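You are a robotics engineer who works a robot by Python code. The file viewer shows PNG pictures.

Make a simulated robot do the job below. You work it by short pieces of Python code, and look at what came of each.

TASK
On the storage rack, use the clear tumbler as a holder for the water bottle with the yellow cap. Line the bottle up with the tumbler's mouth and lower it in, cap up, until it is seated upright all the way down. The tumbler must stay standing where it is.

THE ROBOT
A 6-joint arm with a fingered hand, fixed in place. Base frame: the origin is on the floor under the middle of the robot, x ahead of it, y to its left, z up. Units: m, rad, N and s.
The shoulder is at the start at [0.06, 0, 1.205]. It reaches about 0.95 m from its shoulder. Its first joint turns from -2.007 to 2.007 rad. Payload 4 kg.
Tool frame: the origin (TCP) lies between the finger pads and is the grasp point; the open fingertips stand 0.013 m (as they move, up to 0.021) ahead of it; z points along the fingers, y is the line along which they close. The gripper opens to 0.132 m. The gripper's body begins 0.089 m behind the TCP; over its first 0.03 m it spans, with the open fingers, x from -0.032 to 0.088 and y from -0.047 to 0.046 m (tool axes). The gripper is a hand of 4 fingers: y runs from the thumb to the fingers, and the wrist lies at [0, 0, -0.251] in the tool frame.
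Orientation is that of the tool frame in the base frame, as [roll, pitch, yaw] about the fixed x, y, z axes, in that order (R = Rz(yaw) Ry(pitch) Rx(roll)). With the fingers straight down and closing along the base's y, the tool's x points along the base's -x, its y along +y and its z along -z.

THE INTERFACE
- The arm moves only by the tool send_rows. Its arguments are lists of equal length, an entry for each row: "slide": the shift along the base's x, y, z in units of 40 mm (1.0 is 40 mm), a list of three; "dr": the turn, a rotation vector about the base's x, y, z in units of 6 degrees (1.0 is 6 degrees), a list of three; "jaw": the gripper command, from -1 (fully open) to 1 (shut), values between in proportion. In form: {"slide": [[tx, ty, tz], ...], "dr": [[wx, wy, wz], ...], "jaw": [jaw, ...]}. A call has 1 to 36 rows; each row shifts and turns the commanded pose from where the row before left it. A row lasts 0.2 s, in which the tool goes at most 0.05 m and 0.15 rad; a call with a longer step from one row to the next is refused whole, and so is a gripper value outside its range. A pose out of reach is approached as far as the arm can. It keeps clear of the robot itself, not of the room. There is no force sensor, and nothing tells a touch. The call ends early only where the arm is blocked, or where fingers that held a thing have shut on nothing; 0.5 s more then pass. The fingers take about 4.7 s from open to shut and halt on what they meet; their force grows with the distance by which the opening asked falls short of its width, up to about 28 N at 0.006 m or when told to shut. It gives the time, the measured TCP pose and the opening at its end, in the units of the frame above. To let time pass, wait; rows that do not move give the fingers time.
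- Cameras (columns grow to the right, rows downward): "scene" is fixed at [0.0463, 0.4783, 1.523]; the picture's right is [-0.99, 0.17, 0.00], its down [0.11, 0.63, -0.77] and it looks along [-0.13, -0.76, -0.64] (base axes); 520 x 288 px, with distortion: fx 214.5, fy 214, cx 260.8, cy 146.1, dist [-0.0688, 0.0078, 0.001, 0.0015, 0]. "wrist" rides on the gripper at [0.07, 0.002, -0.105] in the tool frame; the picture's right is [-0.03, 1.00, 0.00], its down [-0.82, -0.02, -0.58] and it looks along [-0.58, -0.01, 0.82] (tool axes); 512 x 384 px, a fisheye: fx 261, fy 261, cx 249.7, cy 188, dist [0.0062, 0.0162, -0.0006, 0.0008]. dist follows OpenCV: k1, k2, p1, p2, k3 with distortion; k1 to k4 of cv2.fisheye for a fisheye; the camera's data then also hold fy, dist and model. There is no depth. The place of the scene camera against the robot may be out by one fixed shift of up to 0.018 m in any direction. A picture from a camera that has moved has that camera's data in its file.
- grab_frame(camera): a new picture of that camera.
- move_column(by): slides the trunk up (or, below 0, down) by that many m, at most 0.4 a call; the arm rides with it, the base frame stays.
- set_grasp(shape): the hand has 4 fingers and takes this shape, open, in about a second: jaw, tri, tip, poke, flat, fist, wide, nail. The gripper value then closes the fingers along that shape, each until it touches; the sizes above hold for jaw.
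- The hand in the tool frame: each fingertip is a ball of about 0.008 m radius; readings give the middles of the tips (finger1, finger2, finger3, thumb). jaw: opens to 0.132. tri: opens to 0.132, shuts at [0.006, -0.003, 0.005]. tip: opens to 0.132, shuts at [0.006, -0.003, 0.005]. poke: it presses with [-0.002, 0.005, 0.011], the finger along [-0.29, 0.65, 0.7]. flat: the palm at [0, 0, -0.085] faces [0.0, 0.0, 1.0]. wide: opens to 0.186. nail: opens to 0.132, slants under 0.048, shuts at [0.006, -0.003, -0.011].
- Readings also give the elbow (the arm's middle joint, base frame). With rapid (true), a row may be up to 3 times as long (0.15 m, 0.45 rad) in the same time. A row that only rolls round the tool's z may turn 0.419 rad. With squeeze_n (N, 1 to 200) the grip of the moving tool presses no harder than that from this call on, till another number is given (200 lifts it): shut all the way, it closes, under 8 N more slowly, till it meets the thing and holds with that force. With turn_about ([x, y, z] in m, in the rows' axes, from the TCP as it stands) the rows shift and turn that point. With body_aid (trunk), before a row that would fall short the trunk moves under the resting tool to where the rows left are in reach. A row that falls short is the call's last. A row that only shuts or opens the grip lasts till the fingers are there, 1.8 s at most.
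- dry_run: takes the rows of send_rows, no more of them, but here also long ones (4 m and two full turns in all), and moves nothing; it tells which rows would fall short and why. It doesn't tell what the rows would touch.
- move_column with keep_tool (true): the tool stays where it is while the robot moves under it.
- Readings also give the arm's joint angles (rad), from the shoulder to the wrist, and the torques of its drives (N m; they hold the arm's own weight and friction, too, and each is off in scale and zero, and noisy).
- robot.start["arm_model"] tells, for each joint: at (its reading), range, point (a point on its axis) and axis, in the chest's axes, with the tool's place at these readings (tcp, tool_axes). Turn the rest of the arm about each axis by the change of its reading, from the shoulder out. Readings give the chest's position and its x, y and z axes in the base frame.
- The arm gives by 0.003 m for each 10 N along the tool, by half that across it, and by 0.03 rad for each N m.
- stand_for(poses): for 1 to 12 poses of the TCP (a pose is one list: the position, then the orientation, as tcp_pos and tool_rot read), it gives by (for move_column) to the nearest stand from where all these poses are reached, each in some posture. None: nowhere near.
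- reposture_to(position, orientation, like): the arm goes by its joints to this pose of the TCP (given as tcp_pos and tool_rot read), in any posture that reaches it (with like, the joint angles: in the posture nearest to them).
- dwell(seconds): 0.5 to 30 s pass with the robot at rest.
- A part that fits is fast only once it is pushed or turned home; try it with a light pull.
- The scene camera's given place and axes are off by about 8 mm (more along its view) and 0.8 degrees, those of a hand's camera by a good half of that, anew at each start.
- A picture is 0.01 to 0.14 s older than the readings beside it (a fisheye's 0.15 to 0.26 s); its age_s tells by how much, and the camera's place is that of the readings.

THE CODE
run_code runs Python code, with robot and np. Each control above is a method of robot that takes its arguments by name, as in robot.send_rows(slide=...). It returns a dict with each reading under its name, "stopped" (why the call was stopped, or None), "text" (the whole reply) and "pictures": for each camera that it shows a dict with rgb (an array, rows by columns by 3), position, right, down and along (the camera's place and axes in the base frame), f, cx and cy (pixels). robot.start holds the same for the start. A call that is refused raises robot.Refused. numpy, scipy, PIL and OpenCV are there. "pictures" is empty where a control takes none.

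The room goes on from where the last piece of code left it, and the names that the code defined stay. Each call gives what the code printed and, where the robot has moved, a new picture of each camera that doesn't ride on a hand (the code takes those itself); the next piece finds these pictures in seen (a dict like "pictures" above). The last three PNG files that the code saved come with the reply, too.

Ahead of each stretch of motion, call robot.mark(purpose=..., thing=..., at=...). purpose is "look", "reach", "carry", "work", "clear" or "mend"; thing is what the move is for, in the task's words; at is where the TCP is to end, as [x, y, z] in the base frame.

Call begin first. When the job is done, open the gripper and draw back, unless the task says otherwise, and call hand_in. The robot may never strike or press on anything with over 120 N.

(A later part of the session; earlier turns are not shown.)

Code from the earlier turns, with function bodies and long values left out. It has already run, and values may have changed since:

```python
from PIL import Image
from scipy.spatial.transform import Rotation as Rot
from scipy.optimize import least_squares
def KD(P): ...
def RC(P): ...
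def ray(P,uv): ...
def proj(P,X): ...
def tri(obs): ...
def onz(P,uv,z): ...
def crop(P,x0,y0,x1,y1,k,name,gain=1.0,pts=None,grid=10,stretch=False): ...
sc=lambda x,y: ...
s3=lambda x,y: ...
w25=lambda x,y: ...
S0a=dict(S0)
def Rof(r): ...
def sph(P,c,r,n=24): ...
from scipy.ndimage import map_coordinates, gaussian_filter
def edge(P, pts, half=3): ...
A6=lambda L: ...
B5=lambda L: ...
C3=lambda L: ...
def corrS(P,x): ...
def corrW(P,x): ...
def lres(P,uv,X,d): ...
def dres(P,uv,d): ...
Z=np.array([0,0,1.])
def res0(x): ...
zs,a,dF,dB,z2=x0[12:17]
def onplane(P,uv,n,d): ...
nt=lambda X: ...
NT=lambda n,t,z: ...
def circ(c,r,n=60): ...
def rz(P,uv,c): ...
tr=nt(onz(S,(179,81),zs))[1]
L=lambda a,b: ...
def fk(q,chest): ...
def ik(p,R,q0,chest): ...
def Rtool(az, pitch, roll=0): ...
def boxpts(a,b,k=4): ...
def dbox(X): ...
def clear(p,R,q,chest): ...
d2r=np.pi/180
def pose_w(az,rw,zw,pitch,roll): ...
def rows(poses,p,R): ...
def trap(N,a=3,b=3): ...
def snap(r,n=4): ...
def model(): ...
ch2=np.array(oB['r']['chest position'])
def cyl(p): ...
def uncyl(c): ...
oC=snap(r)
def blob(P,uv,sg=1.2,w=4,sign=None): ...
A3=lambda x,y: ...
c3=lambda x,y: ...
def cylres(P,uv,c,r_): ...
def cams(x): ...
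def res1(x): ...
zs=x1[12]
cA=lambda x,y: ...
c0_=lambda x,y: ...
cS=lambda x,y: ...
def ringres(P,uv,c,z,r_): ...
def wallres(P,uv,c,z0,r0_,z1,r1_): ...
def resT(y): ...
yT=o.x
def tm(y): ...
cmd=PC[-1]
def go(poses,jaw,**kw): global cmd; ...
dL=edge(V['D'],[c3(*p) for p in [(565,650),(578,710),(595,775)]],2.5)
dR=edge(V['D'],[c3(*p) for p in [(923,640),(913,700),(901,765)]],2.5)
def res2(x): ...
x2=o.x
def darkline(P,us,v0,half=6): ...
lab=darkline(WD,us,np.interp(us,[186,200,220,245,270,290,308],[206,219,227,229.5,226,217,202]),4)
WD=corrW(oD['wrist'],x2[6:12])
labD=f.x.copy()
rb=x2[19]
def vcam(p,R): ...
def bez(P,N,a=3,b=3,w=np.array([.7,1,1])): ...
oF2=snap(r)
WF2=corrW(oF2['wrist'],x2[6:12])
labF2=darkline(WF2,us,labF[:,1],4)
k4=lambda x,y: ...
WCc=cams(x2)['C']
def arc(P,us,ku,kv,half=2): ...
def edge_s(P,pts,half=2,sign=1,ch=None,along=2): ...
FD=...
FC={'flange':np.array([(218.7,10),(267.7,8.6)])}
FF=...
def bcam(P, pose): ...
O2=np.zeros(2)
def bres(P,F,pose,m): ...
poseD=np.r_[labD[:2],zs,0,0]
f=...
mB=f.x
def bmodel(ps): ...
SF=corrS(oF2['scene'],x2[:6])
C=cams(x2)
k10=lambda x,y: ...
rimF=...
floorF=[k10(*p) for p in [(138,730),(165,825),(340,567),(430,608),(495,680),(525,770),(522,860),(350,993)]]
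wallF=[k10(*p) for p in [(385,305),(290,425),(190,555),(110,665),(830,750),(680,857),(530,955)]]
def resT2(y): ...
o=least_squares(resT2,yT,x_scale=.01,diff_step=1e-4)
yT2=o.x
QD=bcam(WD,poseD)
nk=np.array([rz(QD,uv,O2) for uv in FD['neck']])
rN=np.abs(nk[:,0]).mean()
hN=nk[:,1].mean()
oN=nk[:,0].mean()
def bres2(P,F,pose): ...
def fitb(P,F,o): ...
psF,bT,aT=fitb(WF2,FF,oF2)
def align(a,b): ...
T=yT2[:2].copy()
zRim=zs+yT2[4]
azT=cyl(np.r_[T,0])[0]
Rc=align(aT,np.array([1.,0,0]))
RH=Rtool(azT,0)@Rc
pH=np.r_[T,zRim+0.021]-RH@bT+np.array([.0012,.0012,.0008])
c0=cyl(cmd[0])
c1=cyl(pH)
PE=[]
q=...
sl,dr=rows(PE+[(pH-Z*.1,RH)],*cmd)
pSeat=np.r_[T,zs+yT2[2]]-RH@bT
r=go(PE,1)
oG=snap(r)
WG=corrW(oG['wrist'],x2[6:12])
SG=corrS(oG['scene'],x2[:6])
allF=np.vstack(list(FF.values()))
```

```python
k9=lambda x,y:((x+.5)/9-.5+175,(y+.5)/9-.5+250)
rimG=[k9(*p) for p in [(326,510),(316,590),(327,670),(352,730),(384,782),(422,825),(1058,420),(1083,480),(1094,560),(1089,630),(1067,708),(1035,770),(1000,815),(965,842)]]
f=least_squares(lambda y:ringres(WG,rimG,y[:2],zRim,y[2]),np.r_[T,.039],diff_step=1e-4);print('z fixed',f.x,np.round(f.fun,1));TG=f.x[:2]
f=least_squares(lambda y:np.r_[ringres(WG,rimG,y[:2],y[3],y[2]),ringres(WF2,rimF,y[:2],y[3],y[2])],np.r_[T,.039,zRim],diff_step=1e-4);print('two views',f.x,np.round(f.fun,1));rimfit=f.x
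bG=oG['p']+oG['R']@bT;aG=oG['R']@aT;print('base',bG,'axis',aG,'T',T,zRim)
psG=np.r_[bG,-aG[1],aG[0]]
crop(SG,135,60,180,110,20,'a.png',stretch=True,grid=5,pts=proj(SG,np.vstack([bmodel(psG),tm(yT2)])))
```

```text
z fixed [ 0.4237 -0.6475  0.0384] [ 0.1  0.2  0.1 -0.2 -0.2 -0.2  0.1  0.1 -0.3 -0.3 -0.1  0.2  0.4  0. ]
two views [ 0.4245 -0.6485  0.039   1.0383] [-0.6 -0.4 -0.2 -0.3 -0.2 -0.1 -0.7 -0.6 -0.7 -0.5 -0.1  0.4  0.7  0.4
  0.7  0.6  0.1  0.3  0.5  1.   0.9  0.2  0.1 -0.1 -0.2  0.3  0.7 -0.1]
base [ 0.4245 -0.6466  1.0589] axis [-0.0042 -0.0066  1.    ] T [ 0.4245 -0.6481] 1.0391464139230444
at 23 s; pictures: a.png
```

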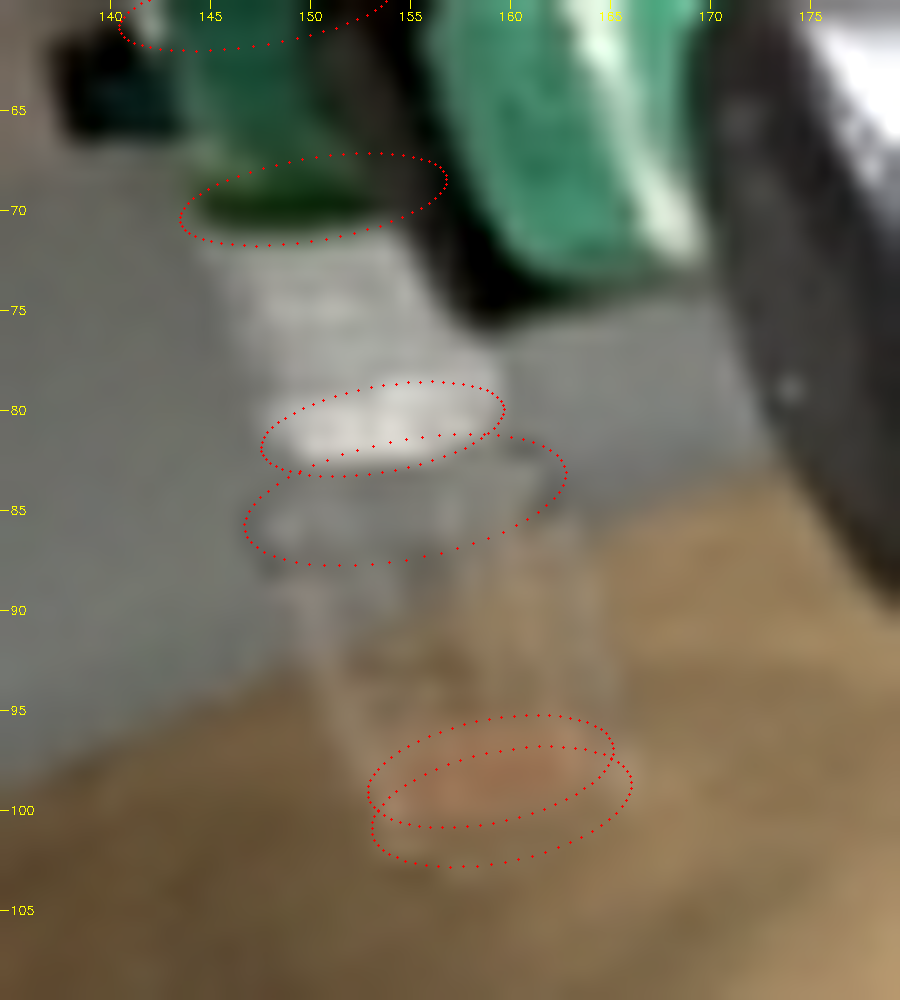

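```python
d=np.array([-.0007,-.0010,-0.099]);pS=cmd[0].copy()
robot.mark(purpose='carry',thing='water bottle with the yellow cap',at=(pS+d).tolist())
r=go([(pS+d*np.array([min(1,s*5),min(1,s*5),s]),RH) for s in trap(13,2,6)],1)
oH=snap(r);WH=corrW(oH['wrist'],x2[6:12]);SHc=corrS(oH['scene'],x2[:6])
print('base',oH['p']+oH['R']@bT,oH['R']@aT)
crop(WH,160,0,330,350,4,'a.png',stretch=True,pts=allF)
crop(WH,160,220,335,350,8,'b.png',stretch=True,pts=proj(WH,circ(np.r_[T,rimfit[3]],rimfit[2])))
crop(SHc,120,40,200,115,13,'c.png',stretch=True)
```

```text
clock: 25.9
tcp_pos: [0.4259, -0.6586, 1.0833]
tool_rot: [-2.76, -1.47, -1.439]
gripper_width: 0.051
shape: jaw
fingertips: [[0.0183, 0.0246, 0.0027], [-0.0184, 0.0295, 0.0041], [-0.0185, -0.0351, 0.0042], [0.0186, -0.0342, 0.0042]]
joint angles: [1.066, 0.55, 0.0, 1.627, -0.019, -0.513, 1.623]
joint torques: [-0.29, -25.05, -0.04, -10.75, 0.11, -1.7, 0.01]
elbow: [0.1727, -0.2056, 1.2488]
joints allow a turn about the tool's z of: [1.396, -4.538]
trunk travel left (down, up): [-0.642, 0.348]
chest position: [0.0008, -0.0007, 0.935]
chest axes: [[1.0, 0.0, -0.0002], [0.0, 1.0, 0.0004], [0.0002, -0.0004, 1.0]]
cmd [ 0.4266 -0.6575  1.0838] rot err [ 0.0046 -0.0047  0.0008]
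base [ 0.4249 -0.6484  0.9615] [-0.0047 -0.0046  1.    ]
at 26 s; pictures: scene, a.png, b.png, c.png
```

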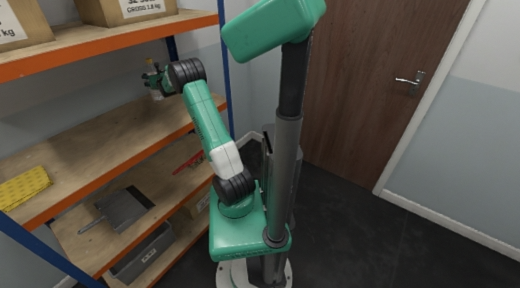

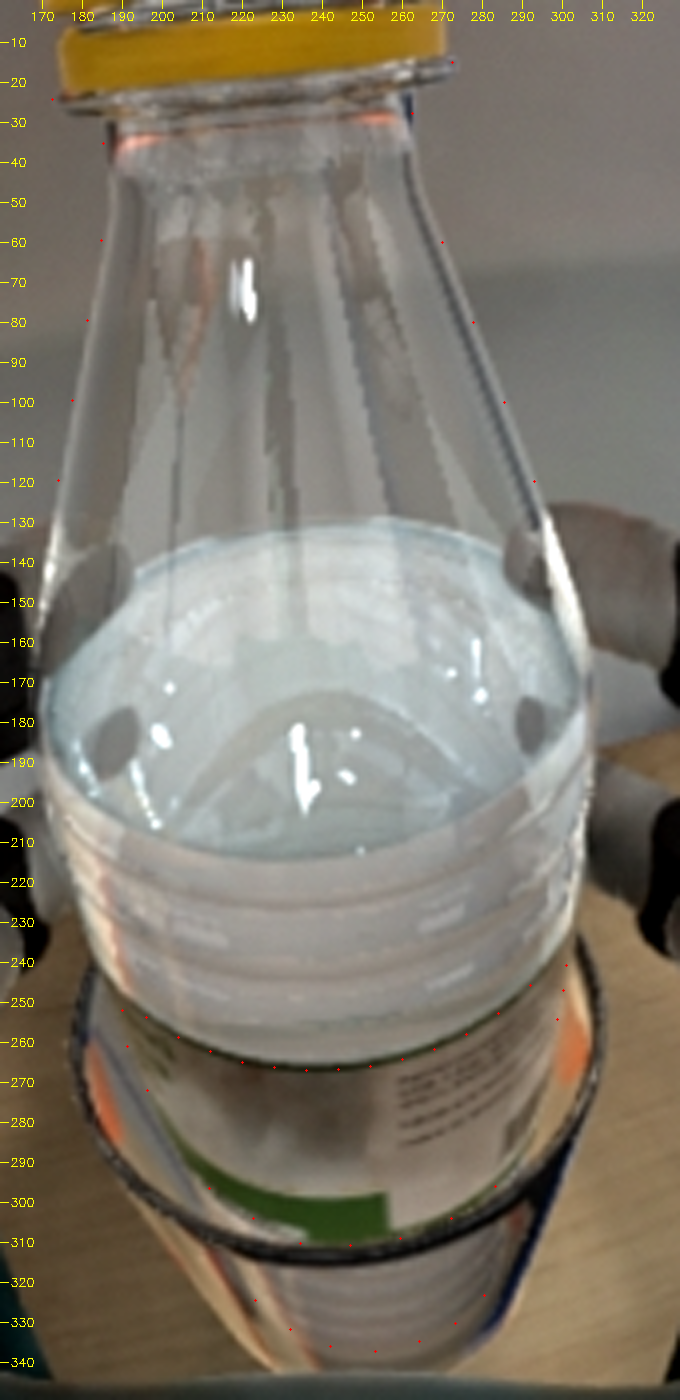

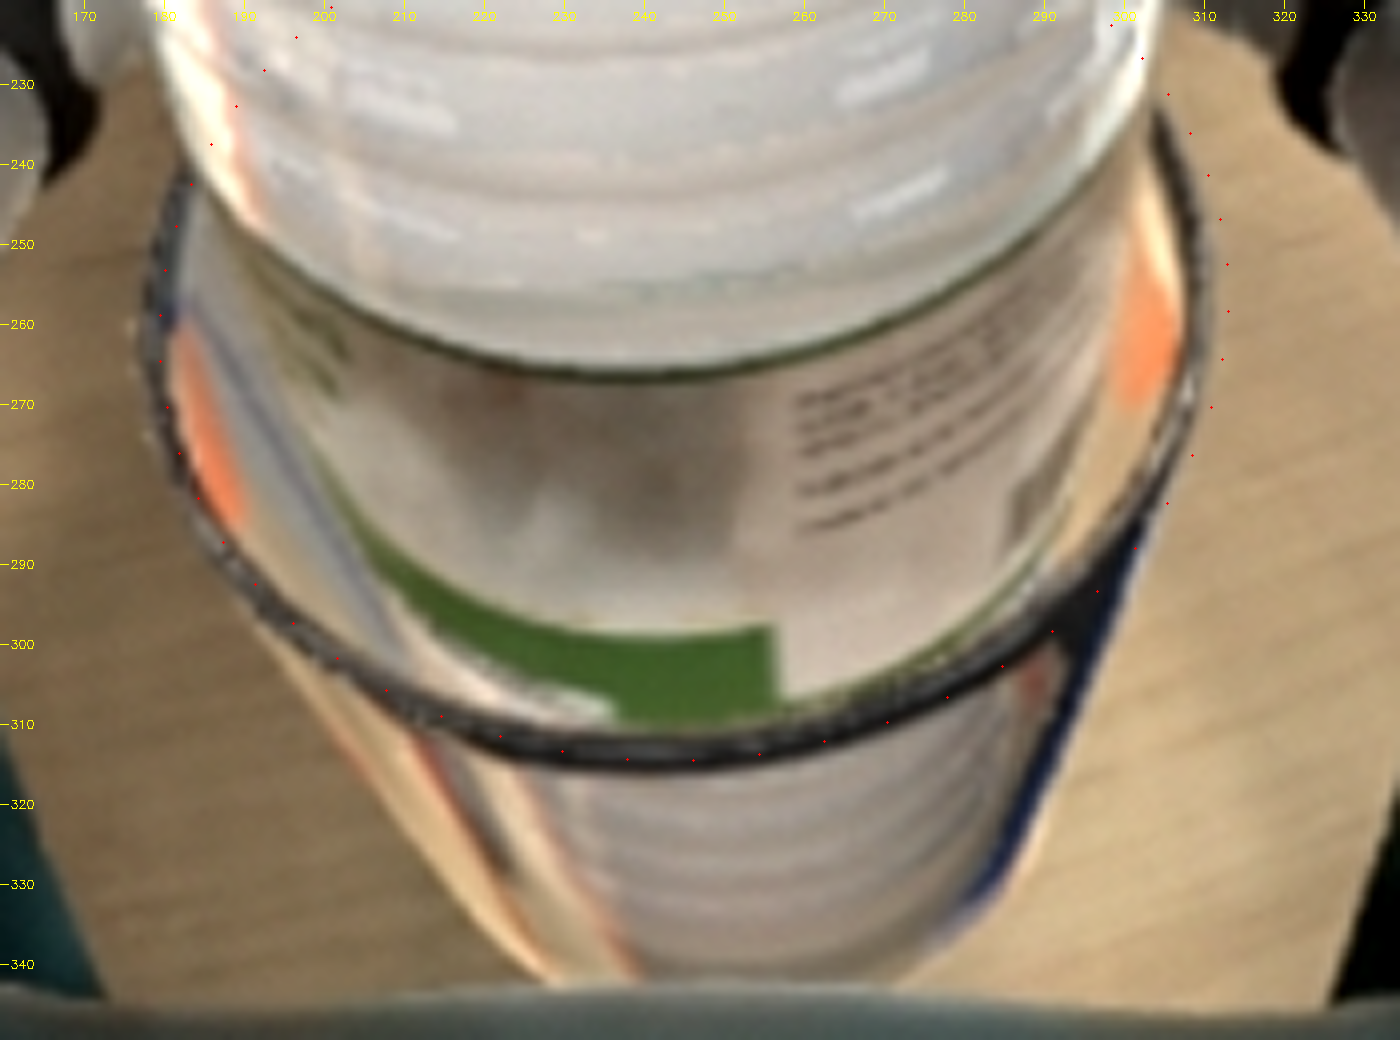

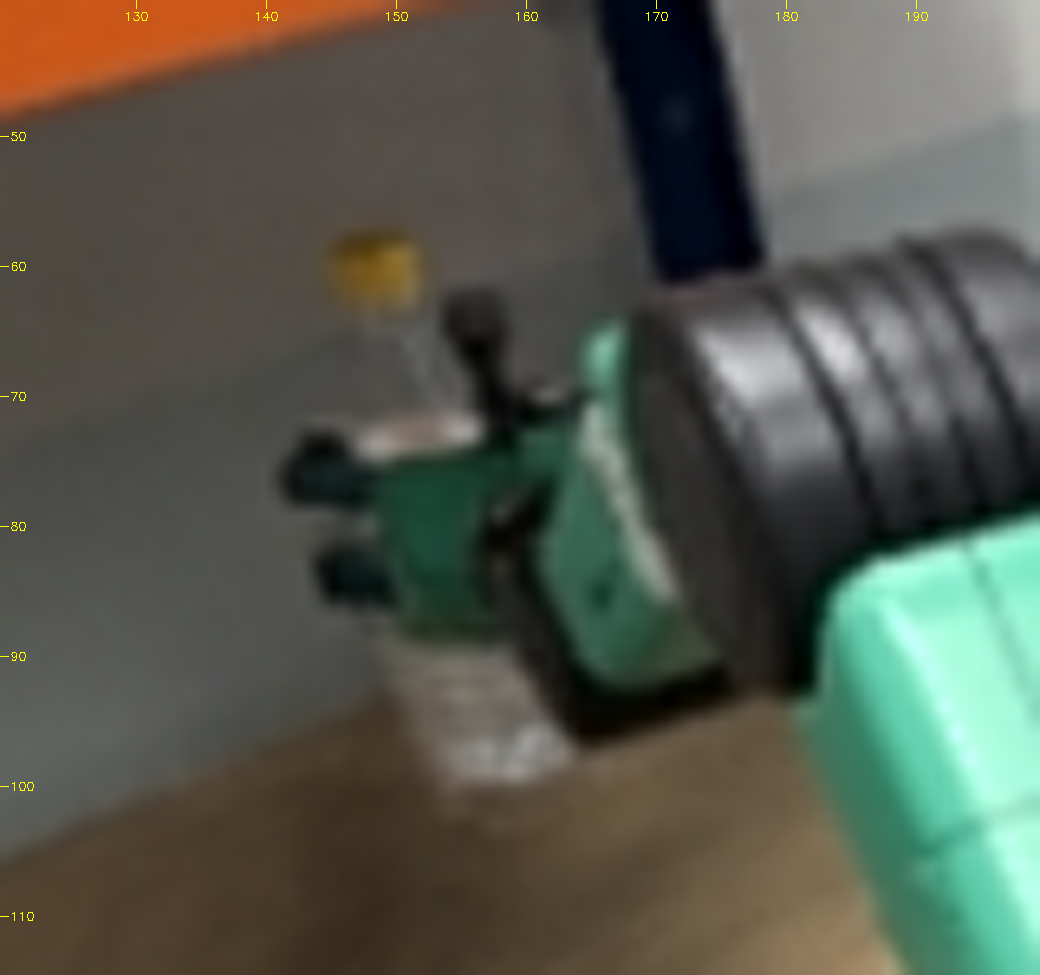

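```python
pS=cmd[0].copy();d=np.array([0,0,-.006])
robot.mark(purpose='carry',thing='water bottle with the yellow cap',at=(pS+d).tolist())
r=go([(pS+d*s,RH) for s in (.35,.7,1)],1)
oI=snap(r);WI=corrW(oI['wrist'],x2[6:12]);SI=corrS(oI['scene'],x2[:6])
print('base',oI['p']+oI['R']@bT,oI['R']@aT)
crop(WI,120,0,370,350,4,'a.png',stretch=True,pts=allF)
crop(SI,120,40,200,115,13,'c.png',stretch=True)
```

```text
clock: 26.9
tcp_pos: [0.4278, -0.6593, 1.0818]
tool_rot: [-2.802, -1.472, -1.395]
gripper_width: 0.0509
shape: jaw
fingertips: [[0.0173, 0.0262, 0.0043], [-0.0184, 0.0295, 0.0041], [-0.0185, -0.0351, 0.0042], [0.0186, -0.0342, 0.0042]]
joint angles: [1.065, 0.555, 0.0, 1.63, -0.016, -0.524, 1.616]
joint torques: [1.09, -18.35, -0.08, -5.84, 0.27, -0.13, -0.05]
elbow: [0.1747, -0.2075, 1.2472]
joints allow a turn about the tool's z of: [1.396, -4.538]
trunk travel left (down, up): [-0.642, 0.348]
chest position: [0.0003, 0.0013, 0.935]
chest axes: [[1.0, 0.0, 0.0], [0.0, 1.0, -0.0003], [0.0, 0.0003, 1.0]]
cmd [ 0.4266 -0.6575  1.0778] rot err [ 0.002  -0.0009  0.003 ]
base [ 0.4263 -0.6494  0.9599] [-0.0009 -0.002   1.    ]
at 27 s; pictures: scene, a.png, c.png
```

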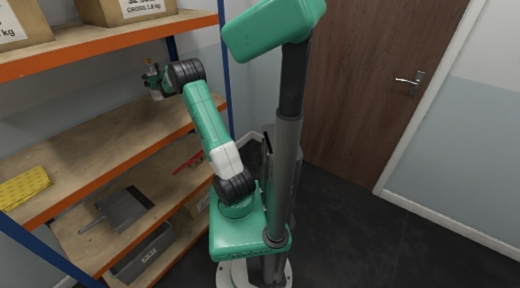

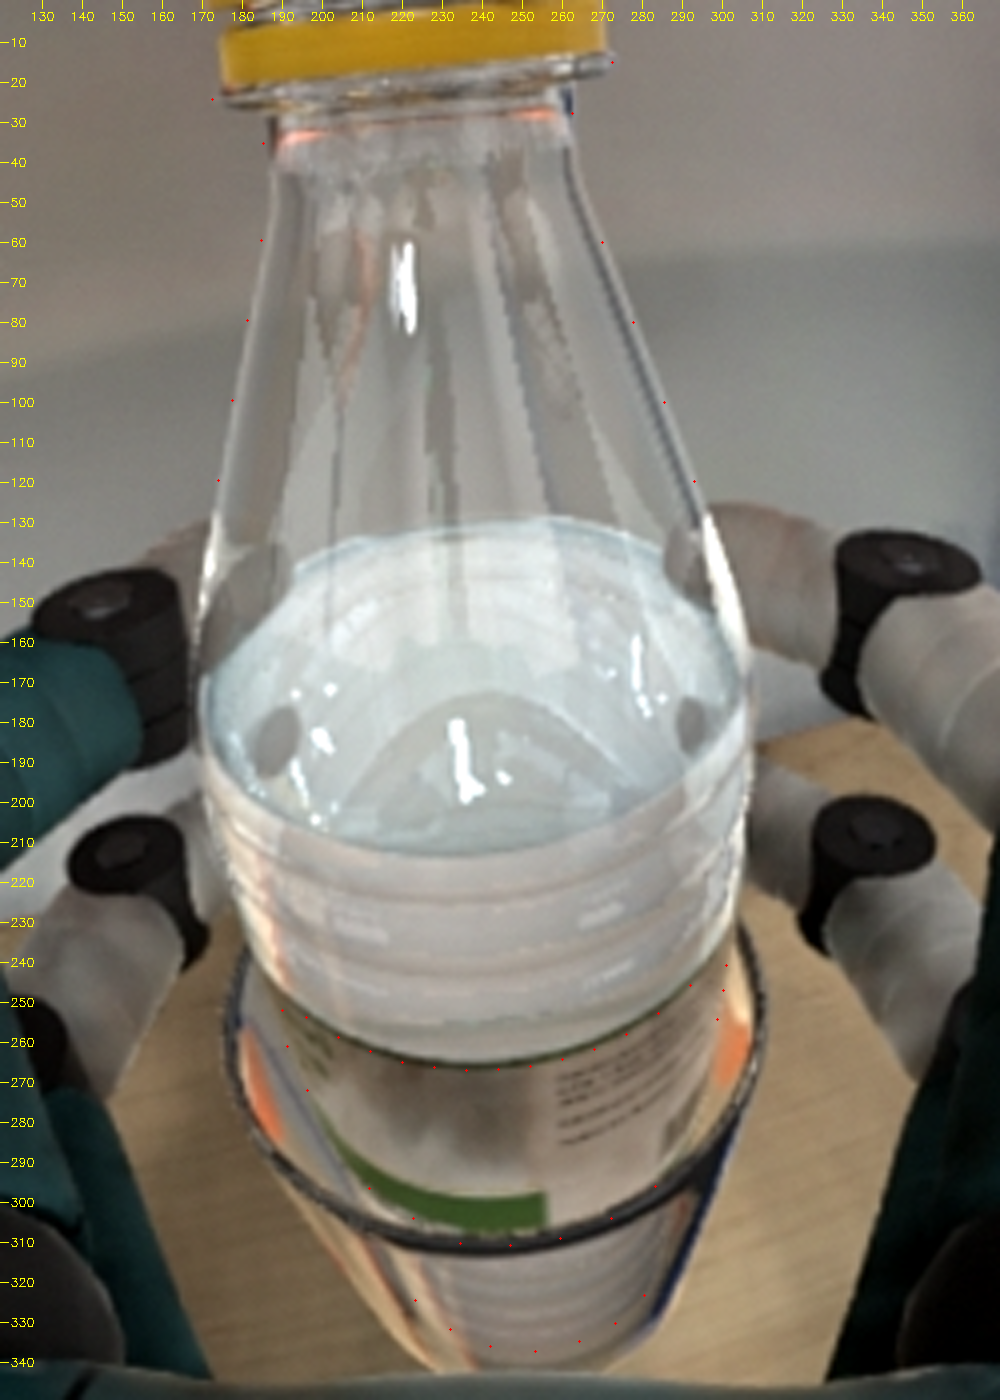

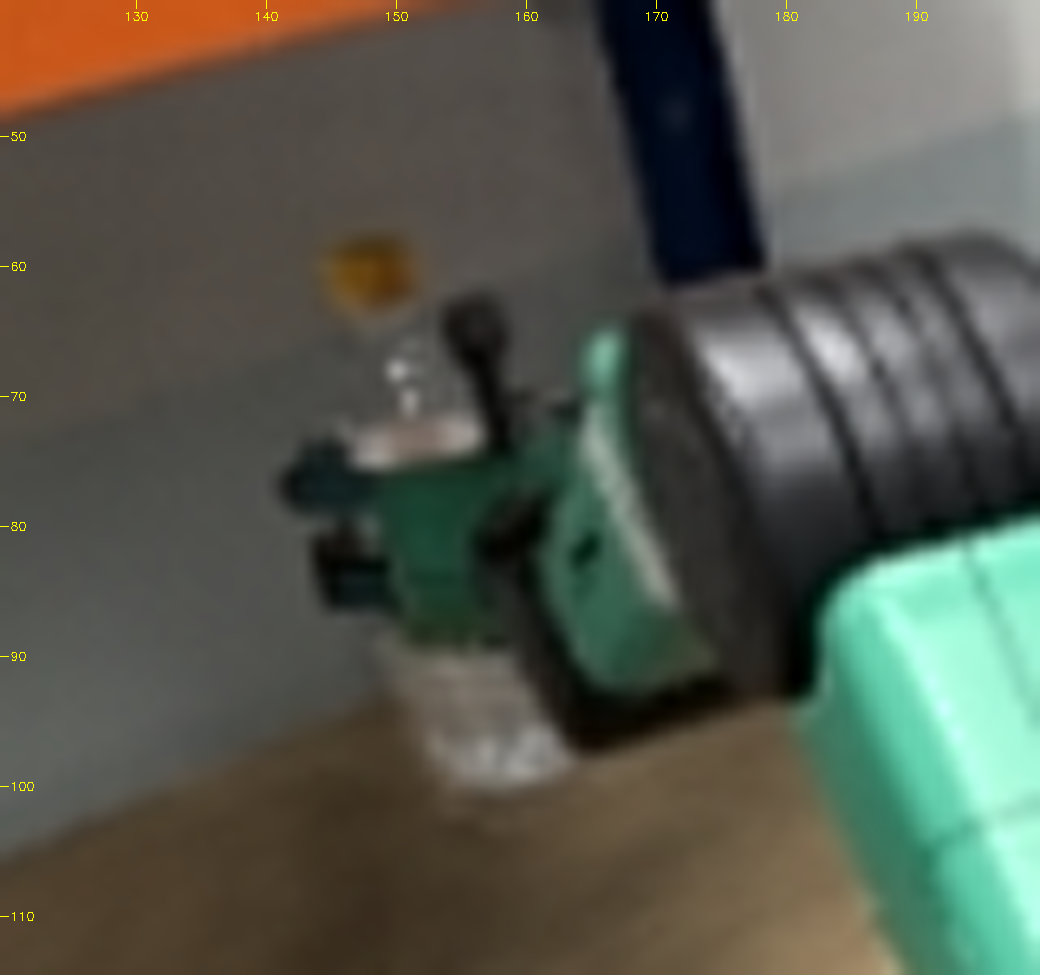

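```python
uT=np.array([np.cos(azT),np.sin(azT),0]);pS=cmd[0].copy();d=-0.18*uT+Z*0.016
PR=[(pS+d*s,RH) for s in trap(10,4,3)];q=np.array(r['joint angles']);cl=[]
for p,R in PR:
    q=ik(p,R,q,ch2);cl.append(clear(p,R,q,ch2).min())
print(np.round(cl,3),q)
robot.mark(purpose='clear',thing='water bottle with the yellow cap',at=(pS+d).tolist())
r=go([cmd],-0.6)
if r['gripper_width']>0.09:
    r=go(PR,-1)
oJ=snap(r);WJ=corrW(oJ['wrist'],x2[6:12]);SJ=corrS(oJ['scene'],x2[:6])
crop(WJ,0,0,512,384,2,'a.png',gain=1.3,grid=20)
crop(WJ,180,0,320,220,6,'b.png',stretch=True)
crop(SJ,120,40,200,115,13,'c.png',stretch=True)
```

```text
[0.084 0.086 0.09  0.097 0.103 0.105 0.108 0.11  0.111 0.112] [ 1.0693  0.1453  0.      2.2627 -0.0181 -0.7452  1.6142]
clock: 28.3
tcp_pos: [0.4267, -0.659, 1.0775]
tool_rot: [-2.835, -1.47, -1.368]
gripper_width: 0.1054
shape: jaw
fingertips: [[0.0177, 0.0611, 0.0056], [-0.0184, 0.06, 0.005], [-0.0184, -0.0612, 0.0049], [0.0184, -0.0606, 0.006]]
joint angles: [1.066, 0.557, 0.0, 1.634, -0.019, -0.522, 1.618]
joint torques: [-0.18, -21.98, -0.05, -8.17, 0.05, -0.89, 0.01]
elbow: [0.1738, -0.2078, 1.2454]
joints allow a turn about the tool's z of: [1.396, -4.538]
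trunk travel left (down, up): [-0.642, 0.348]
chest position: [0.0003, 0.0011, 0.9349]
chest axes: [[1.0, 0.0, 0.0], [0.0, 1.0, 0.0], [0.0, 0.0, 1.0]]
cmd [ 0.4266 -0.6575  1.0778] rot err [ 0.0034  0.0027 -0.0029]
clock: 30.8
tcp_pos: [0.3375, -0.5029, 1.0935]
tool_rot: [-2.833, -1.47, -1.367]
gripper_width: 0.1317
shape: jaw
fingertips: [[0.0178, 0.0743, 0.0049], [-0.0185, 0.074, 0.0046], [-0.0185, -0.0743, 0.0052], [0.0194, -0.0747, 0.0065]]
joint angles: [1.072, 0.147, 0.0, 2.257, -0.021, -0.735, 1.616]
joint torques: [-0.29, -12.74, -0.06, -7.1, 0.1, -0.83, 0.0]
elbow: [0.1065, -0.0837, 1.3163]
joints allow a turn about the tool's z of: [1.396, -4.538]
trunk travel left (down, up): [-0.642, 0.348]
chest position: [0.0003, 0.0011, 0.9349]
chest axes: [[1.0, 0.0, 0.0], [0.0, 1.0, 0.0], [0.0, 0.0, 1.0]]
cmd [ 0.3384 -0.5007  1.0938] rot err [0.0034 0.0025 0.0001]
at 31 s; pictures: scene, a.png, b.png, c.png
```

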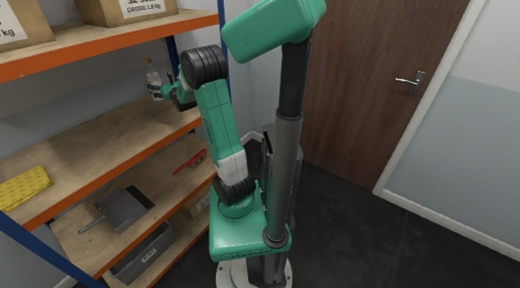

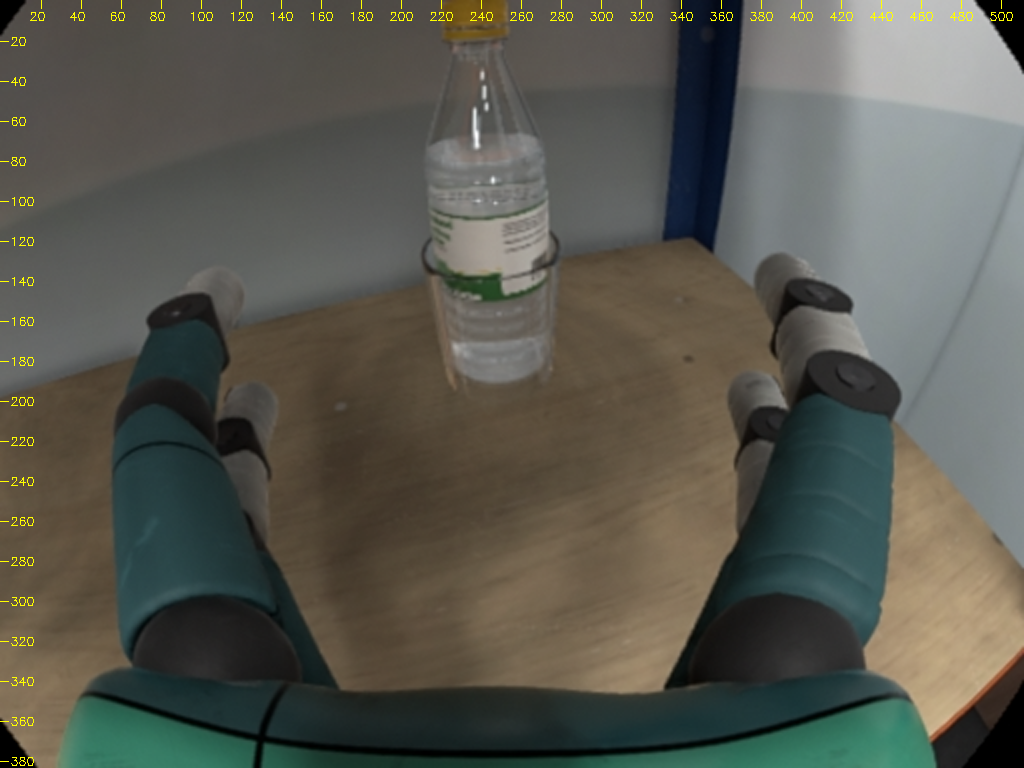

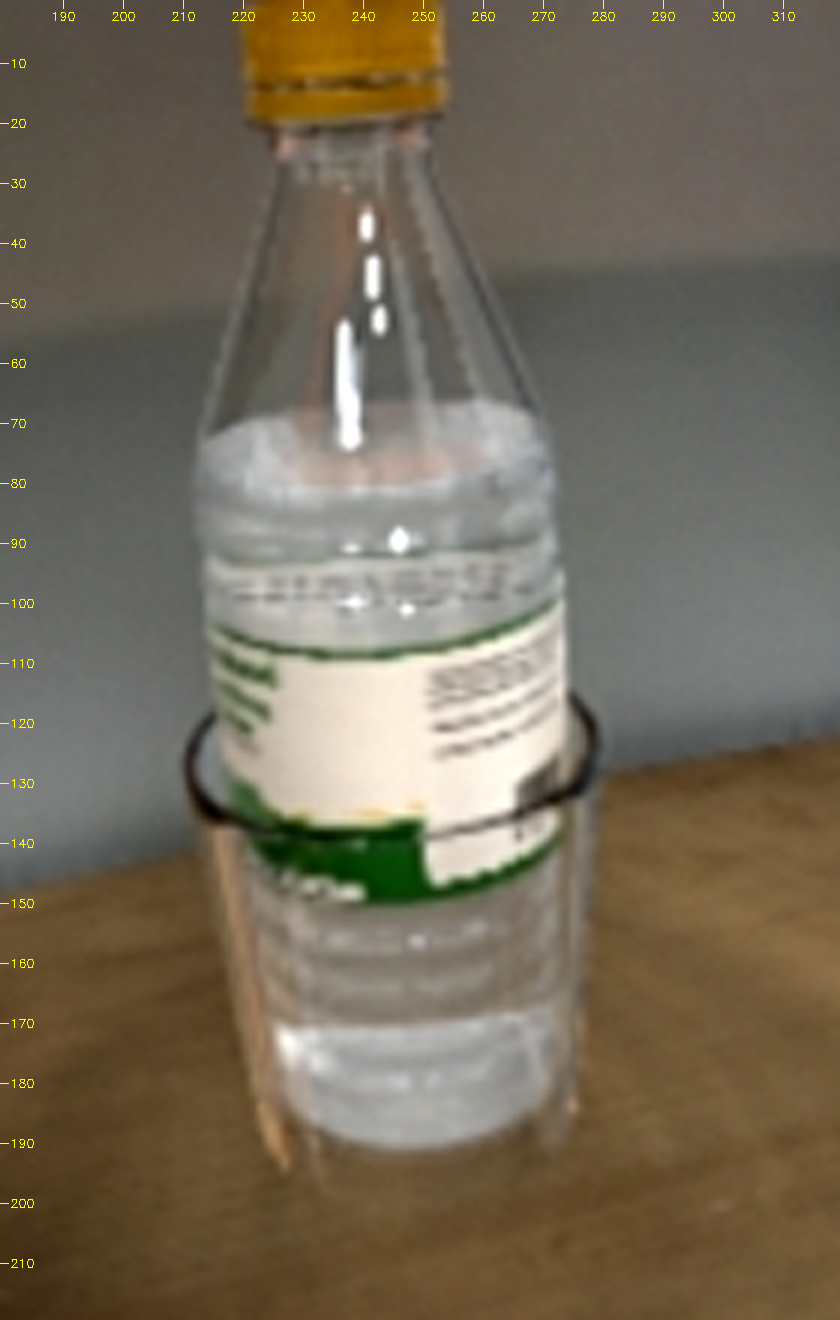

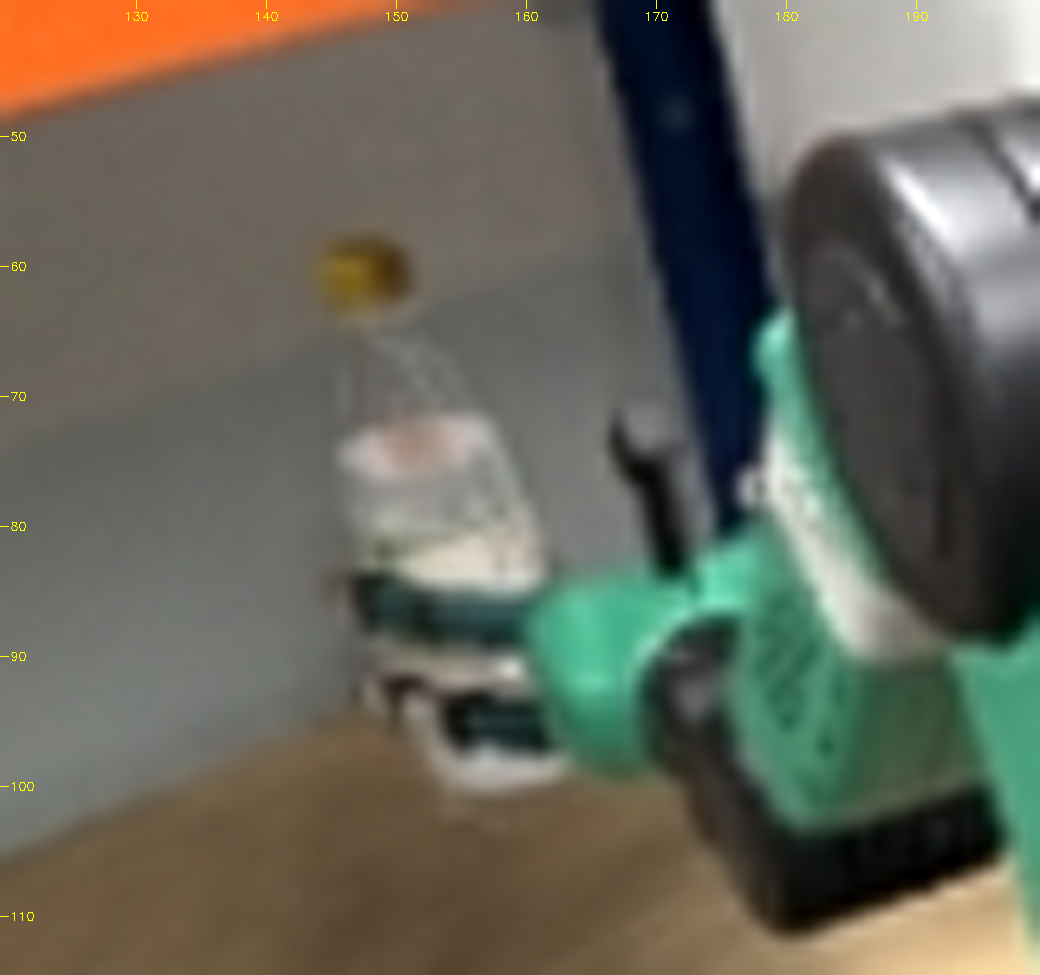

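```python
k6=lambda x,y:((x+.5)/6-.5+180,(y+.5)/6-.5)
rimJ=[k6(*p) for p in [(208,724),(190,765),(205,805),(260,826),(340,836),(440,831),(500,817),(570,792),(594,745),(577,702)]]
f=least_squares(lambda y:ringres(WJ,rimJ,y[:2],y[2],0.0386),np.r_[T,zRim],diff_step=1e-4);print('rim',f.x,np.round(f.fun,1));TJ=f.x
FJ={'r1':np.array([k6(*p) for p in [(225,635),(280,651),(350,655),(430,649),(500,633),(550,608)]]),
'r2':edge_s(WJ,[k6(*p) for p in [(320,902),(370,905),(420,903),(480,891)]],2,1,0),
'bot':edge_s(WJ,[k6(*p) for p in [(310,1118),(350,1141),(410,1151),(470,1142),(520,1117)]],2,-1),
'cyl':np.vstack([edge(WJ,[k6(*p) for p in [(209,650),(213,690)]],2),edge(WJ,[k6(*p) for p in [(566,620),(568,670)]],2)]),
'flange':np.array([k6(245,126),k6(449,113)])}
b=np.r_[T,.96,0,0]
f=least_squares(lambda d:np.r_[bres(WJ,FJ,b+(d-1)*.1,mB),((b+(d-1)*.1)[:2]-TJ[:2])/.002],np.ones(5),diff_step=1e-4);ps=b+(f.x-1)*.1
print('bottle base',ps[:3],'lean deg',np.hypot(*ps[3:])/d2r,'depth',TJ[2]-ps[2],'tumbler depth',yT2[4]-yT2[2],np.round(f.fun,1))
df=np.abs(oJ['scene']['rgb']-S0a['rgb']).max(2);Image.fromarray(np.clip(df*4,0,255).astype(np.uint8)).resize((1040,576)).save('d.png')
```

```text
rim [ 0.4248 -0.645   1.0399] [-0.4 -0.2  1.1 -0.  -0.7 -0.6 -0.5  1.1 -0.1 -0.1]
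bottle base [ 0.4254 -0.647   0.9599] lean deg 0.41183507720776275 depth 0.08000307470810197 tumbler depth 0.08048593160052536 [ 0.1 -0.2 -0.4 -0.4 -0.1  0.4  0.6  0.4 -0.1  0.3 -0.3 -0.6 -0.3 -0.6
 -0.1  0.1  0.2  0.2  0.2  0.1 -0.4 -0.  -0.7  0.3 -1. ]
at 31 s; pictures: d.png
```

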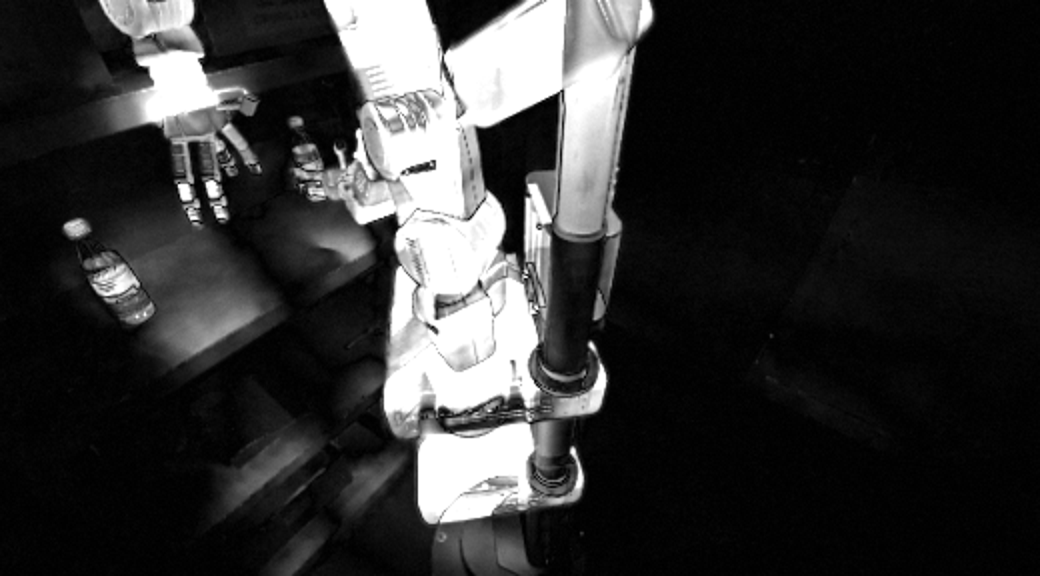

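Request:
hand_in()

```text
Handed in.
```

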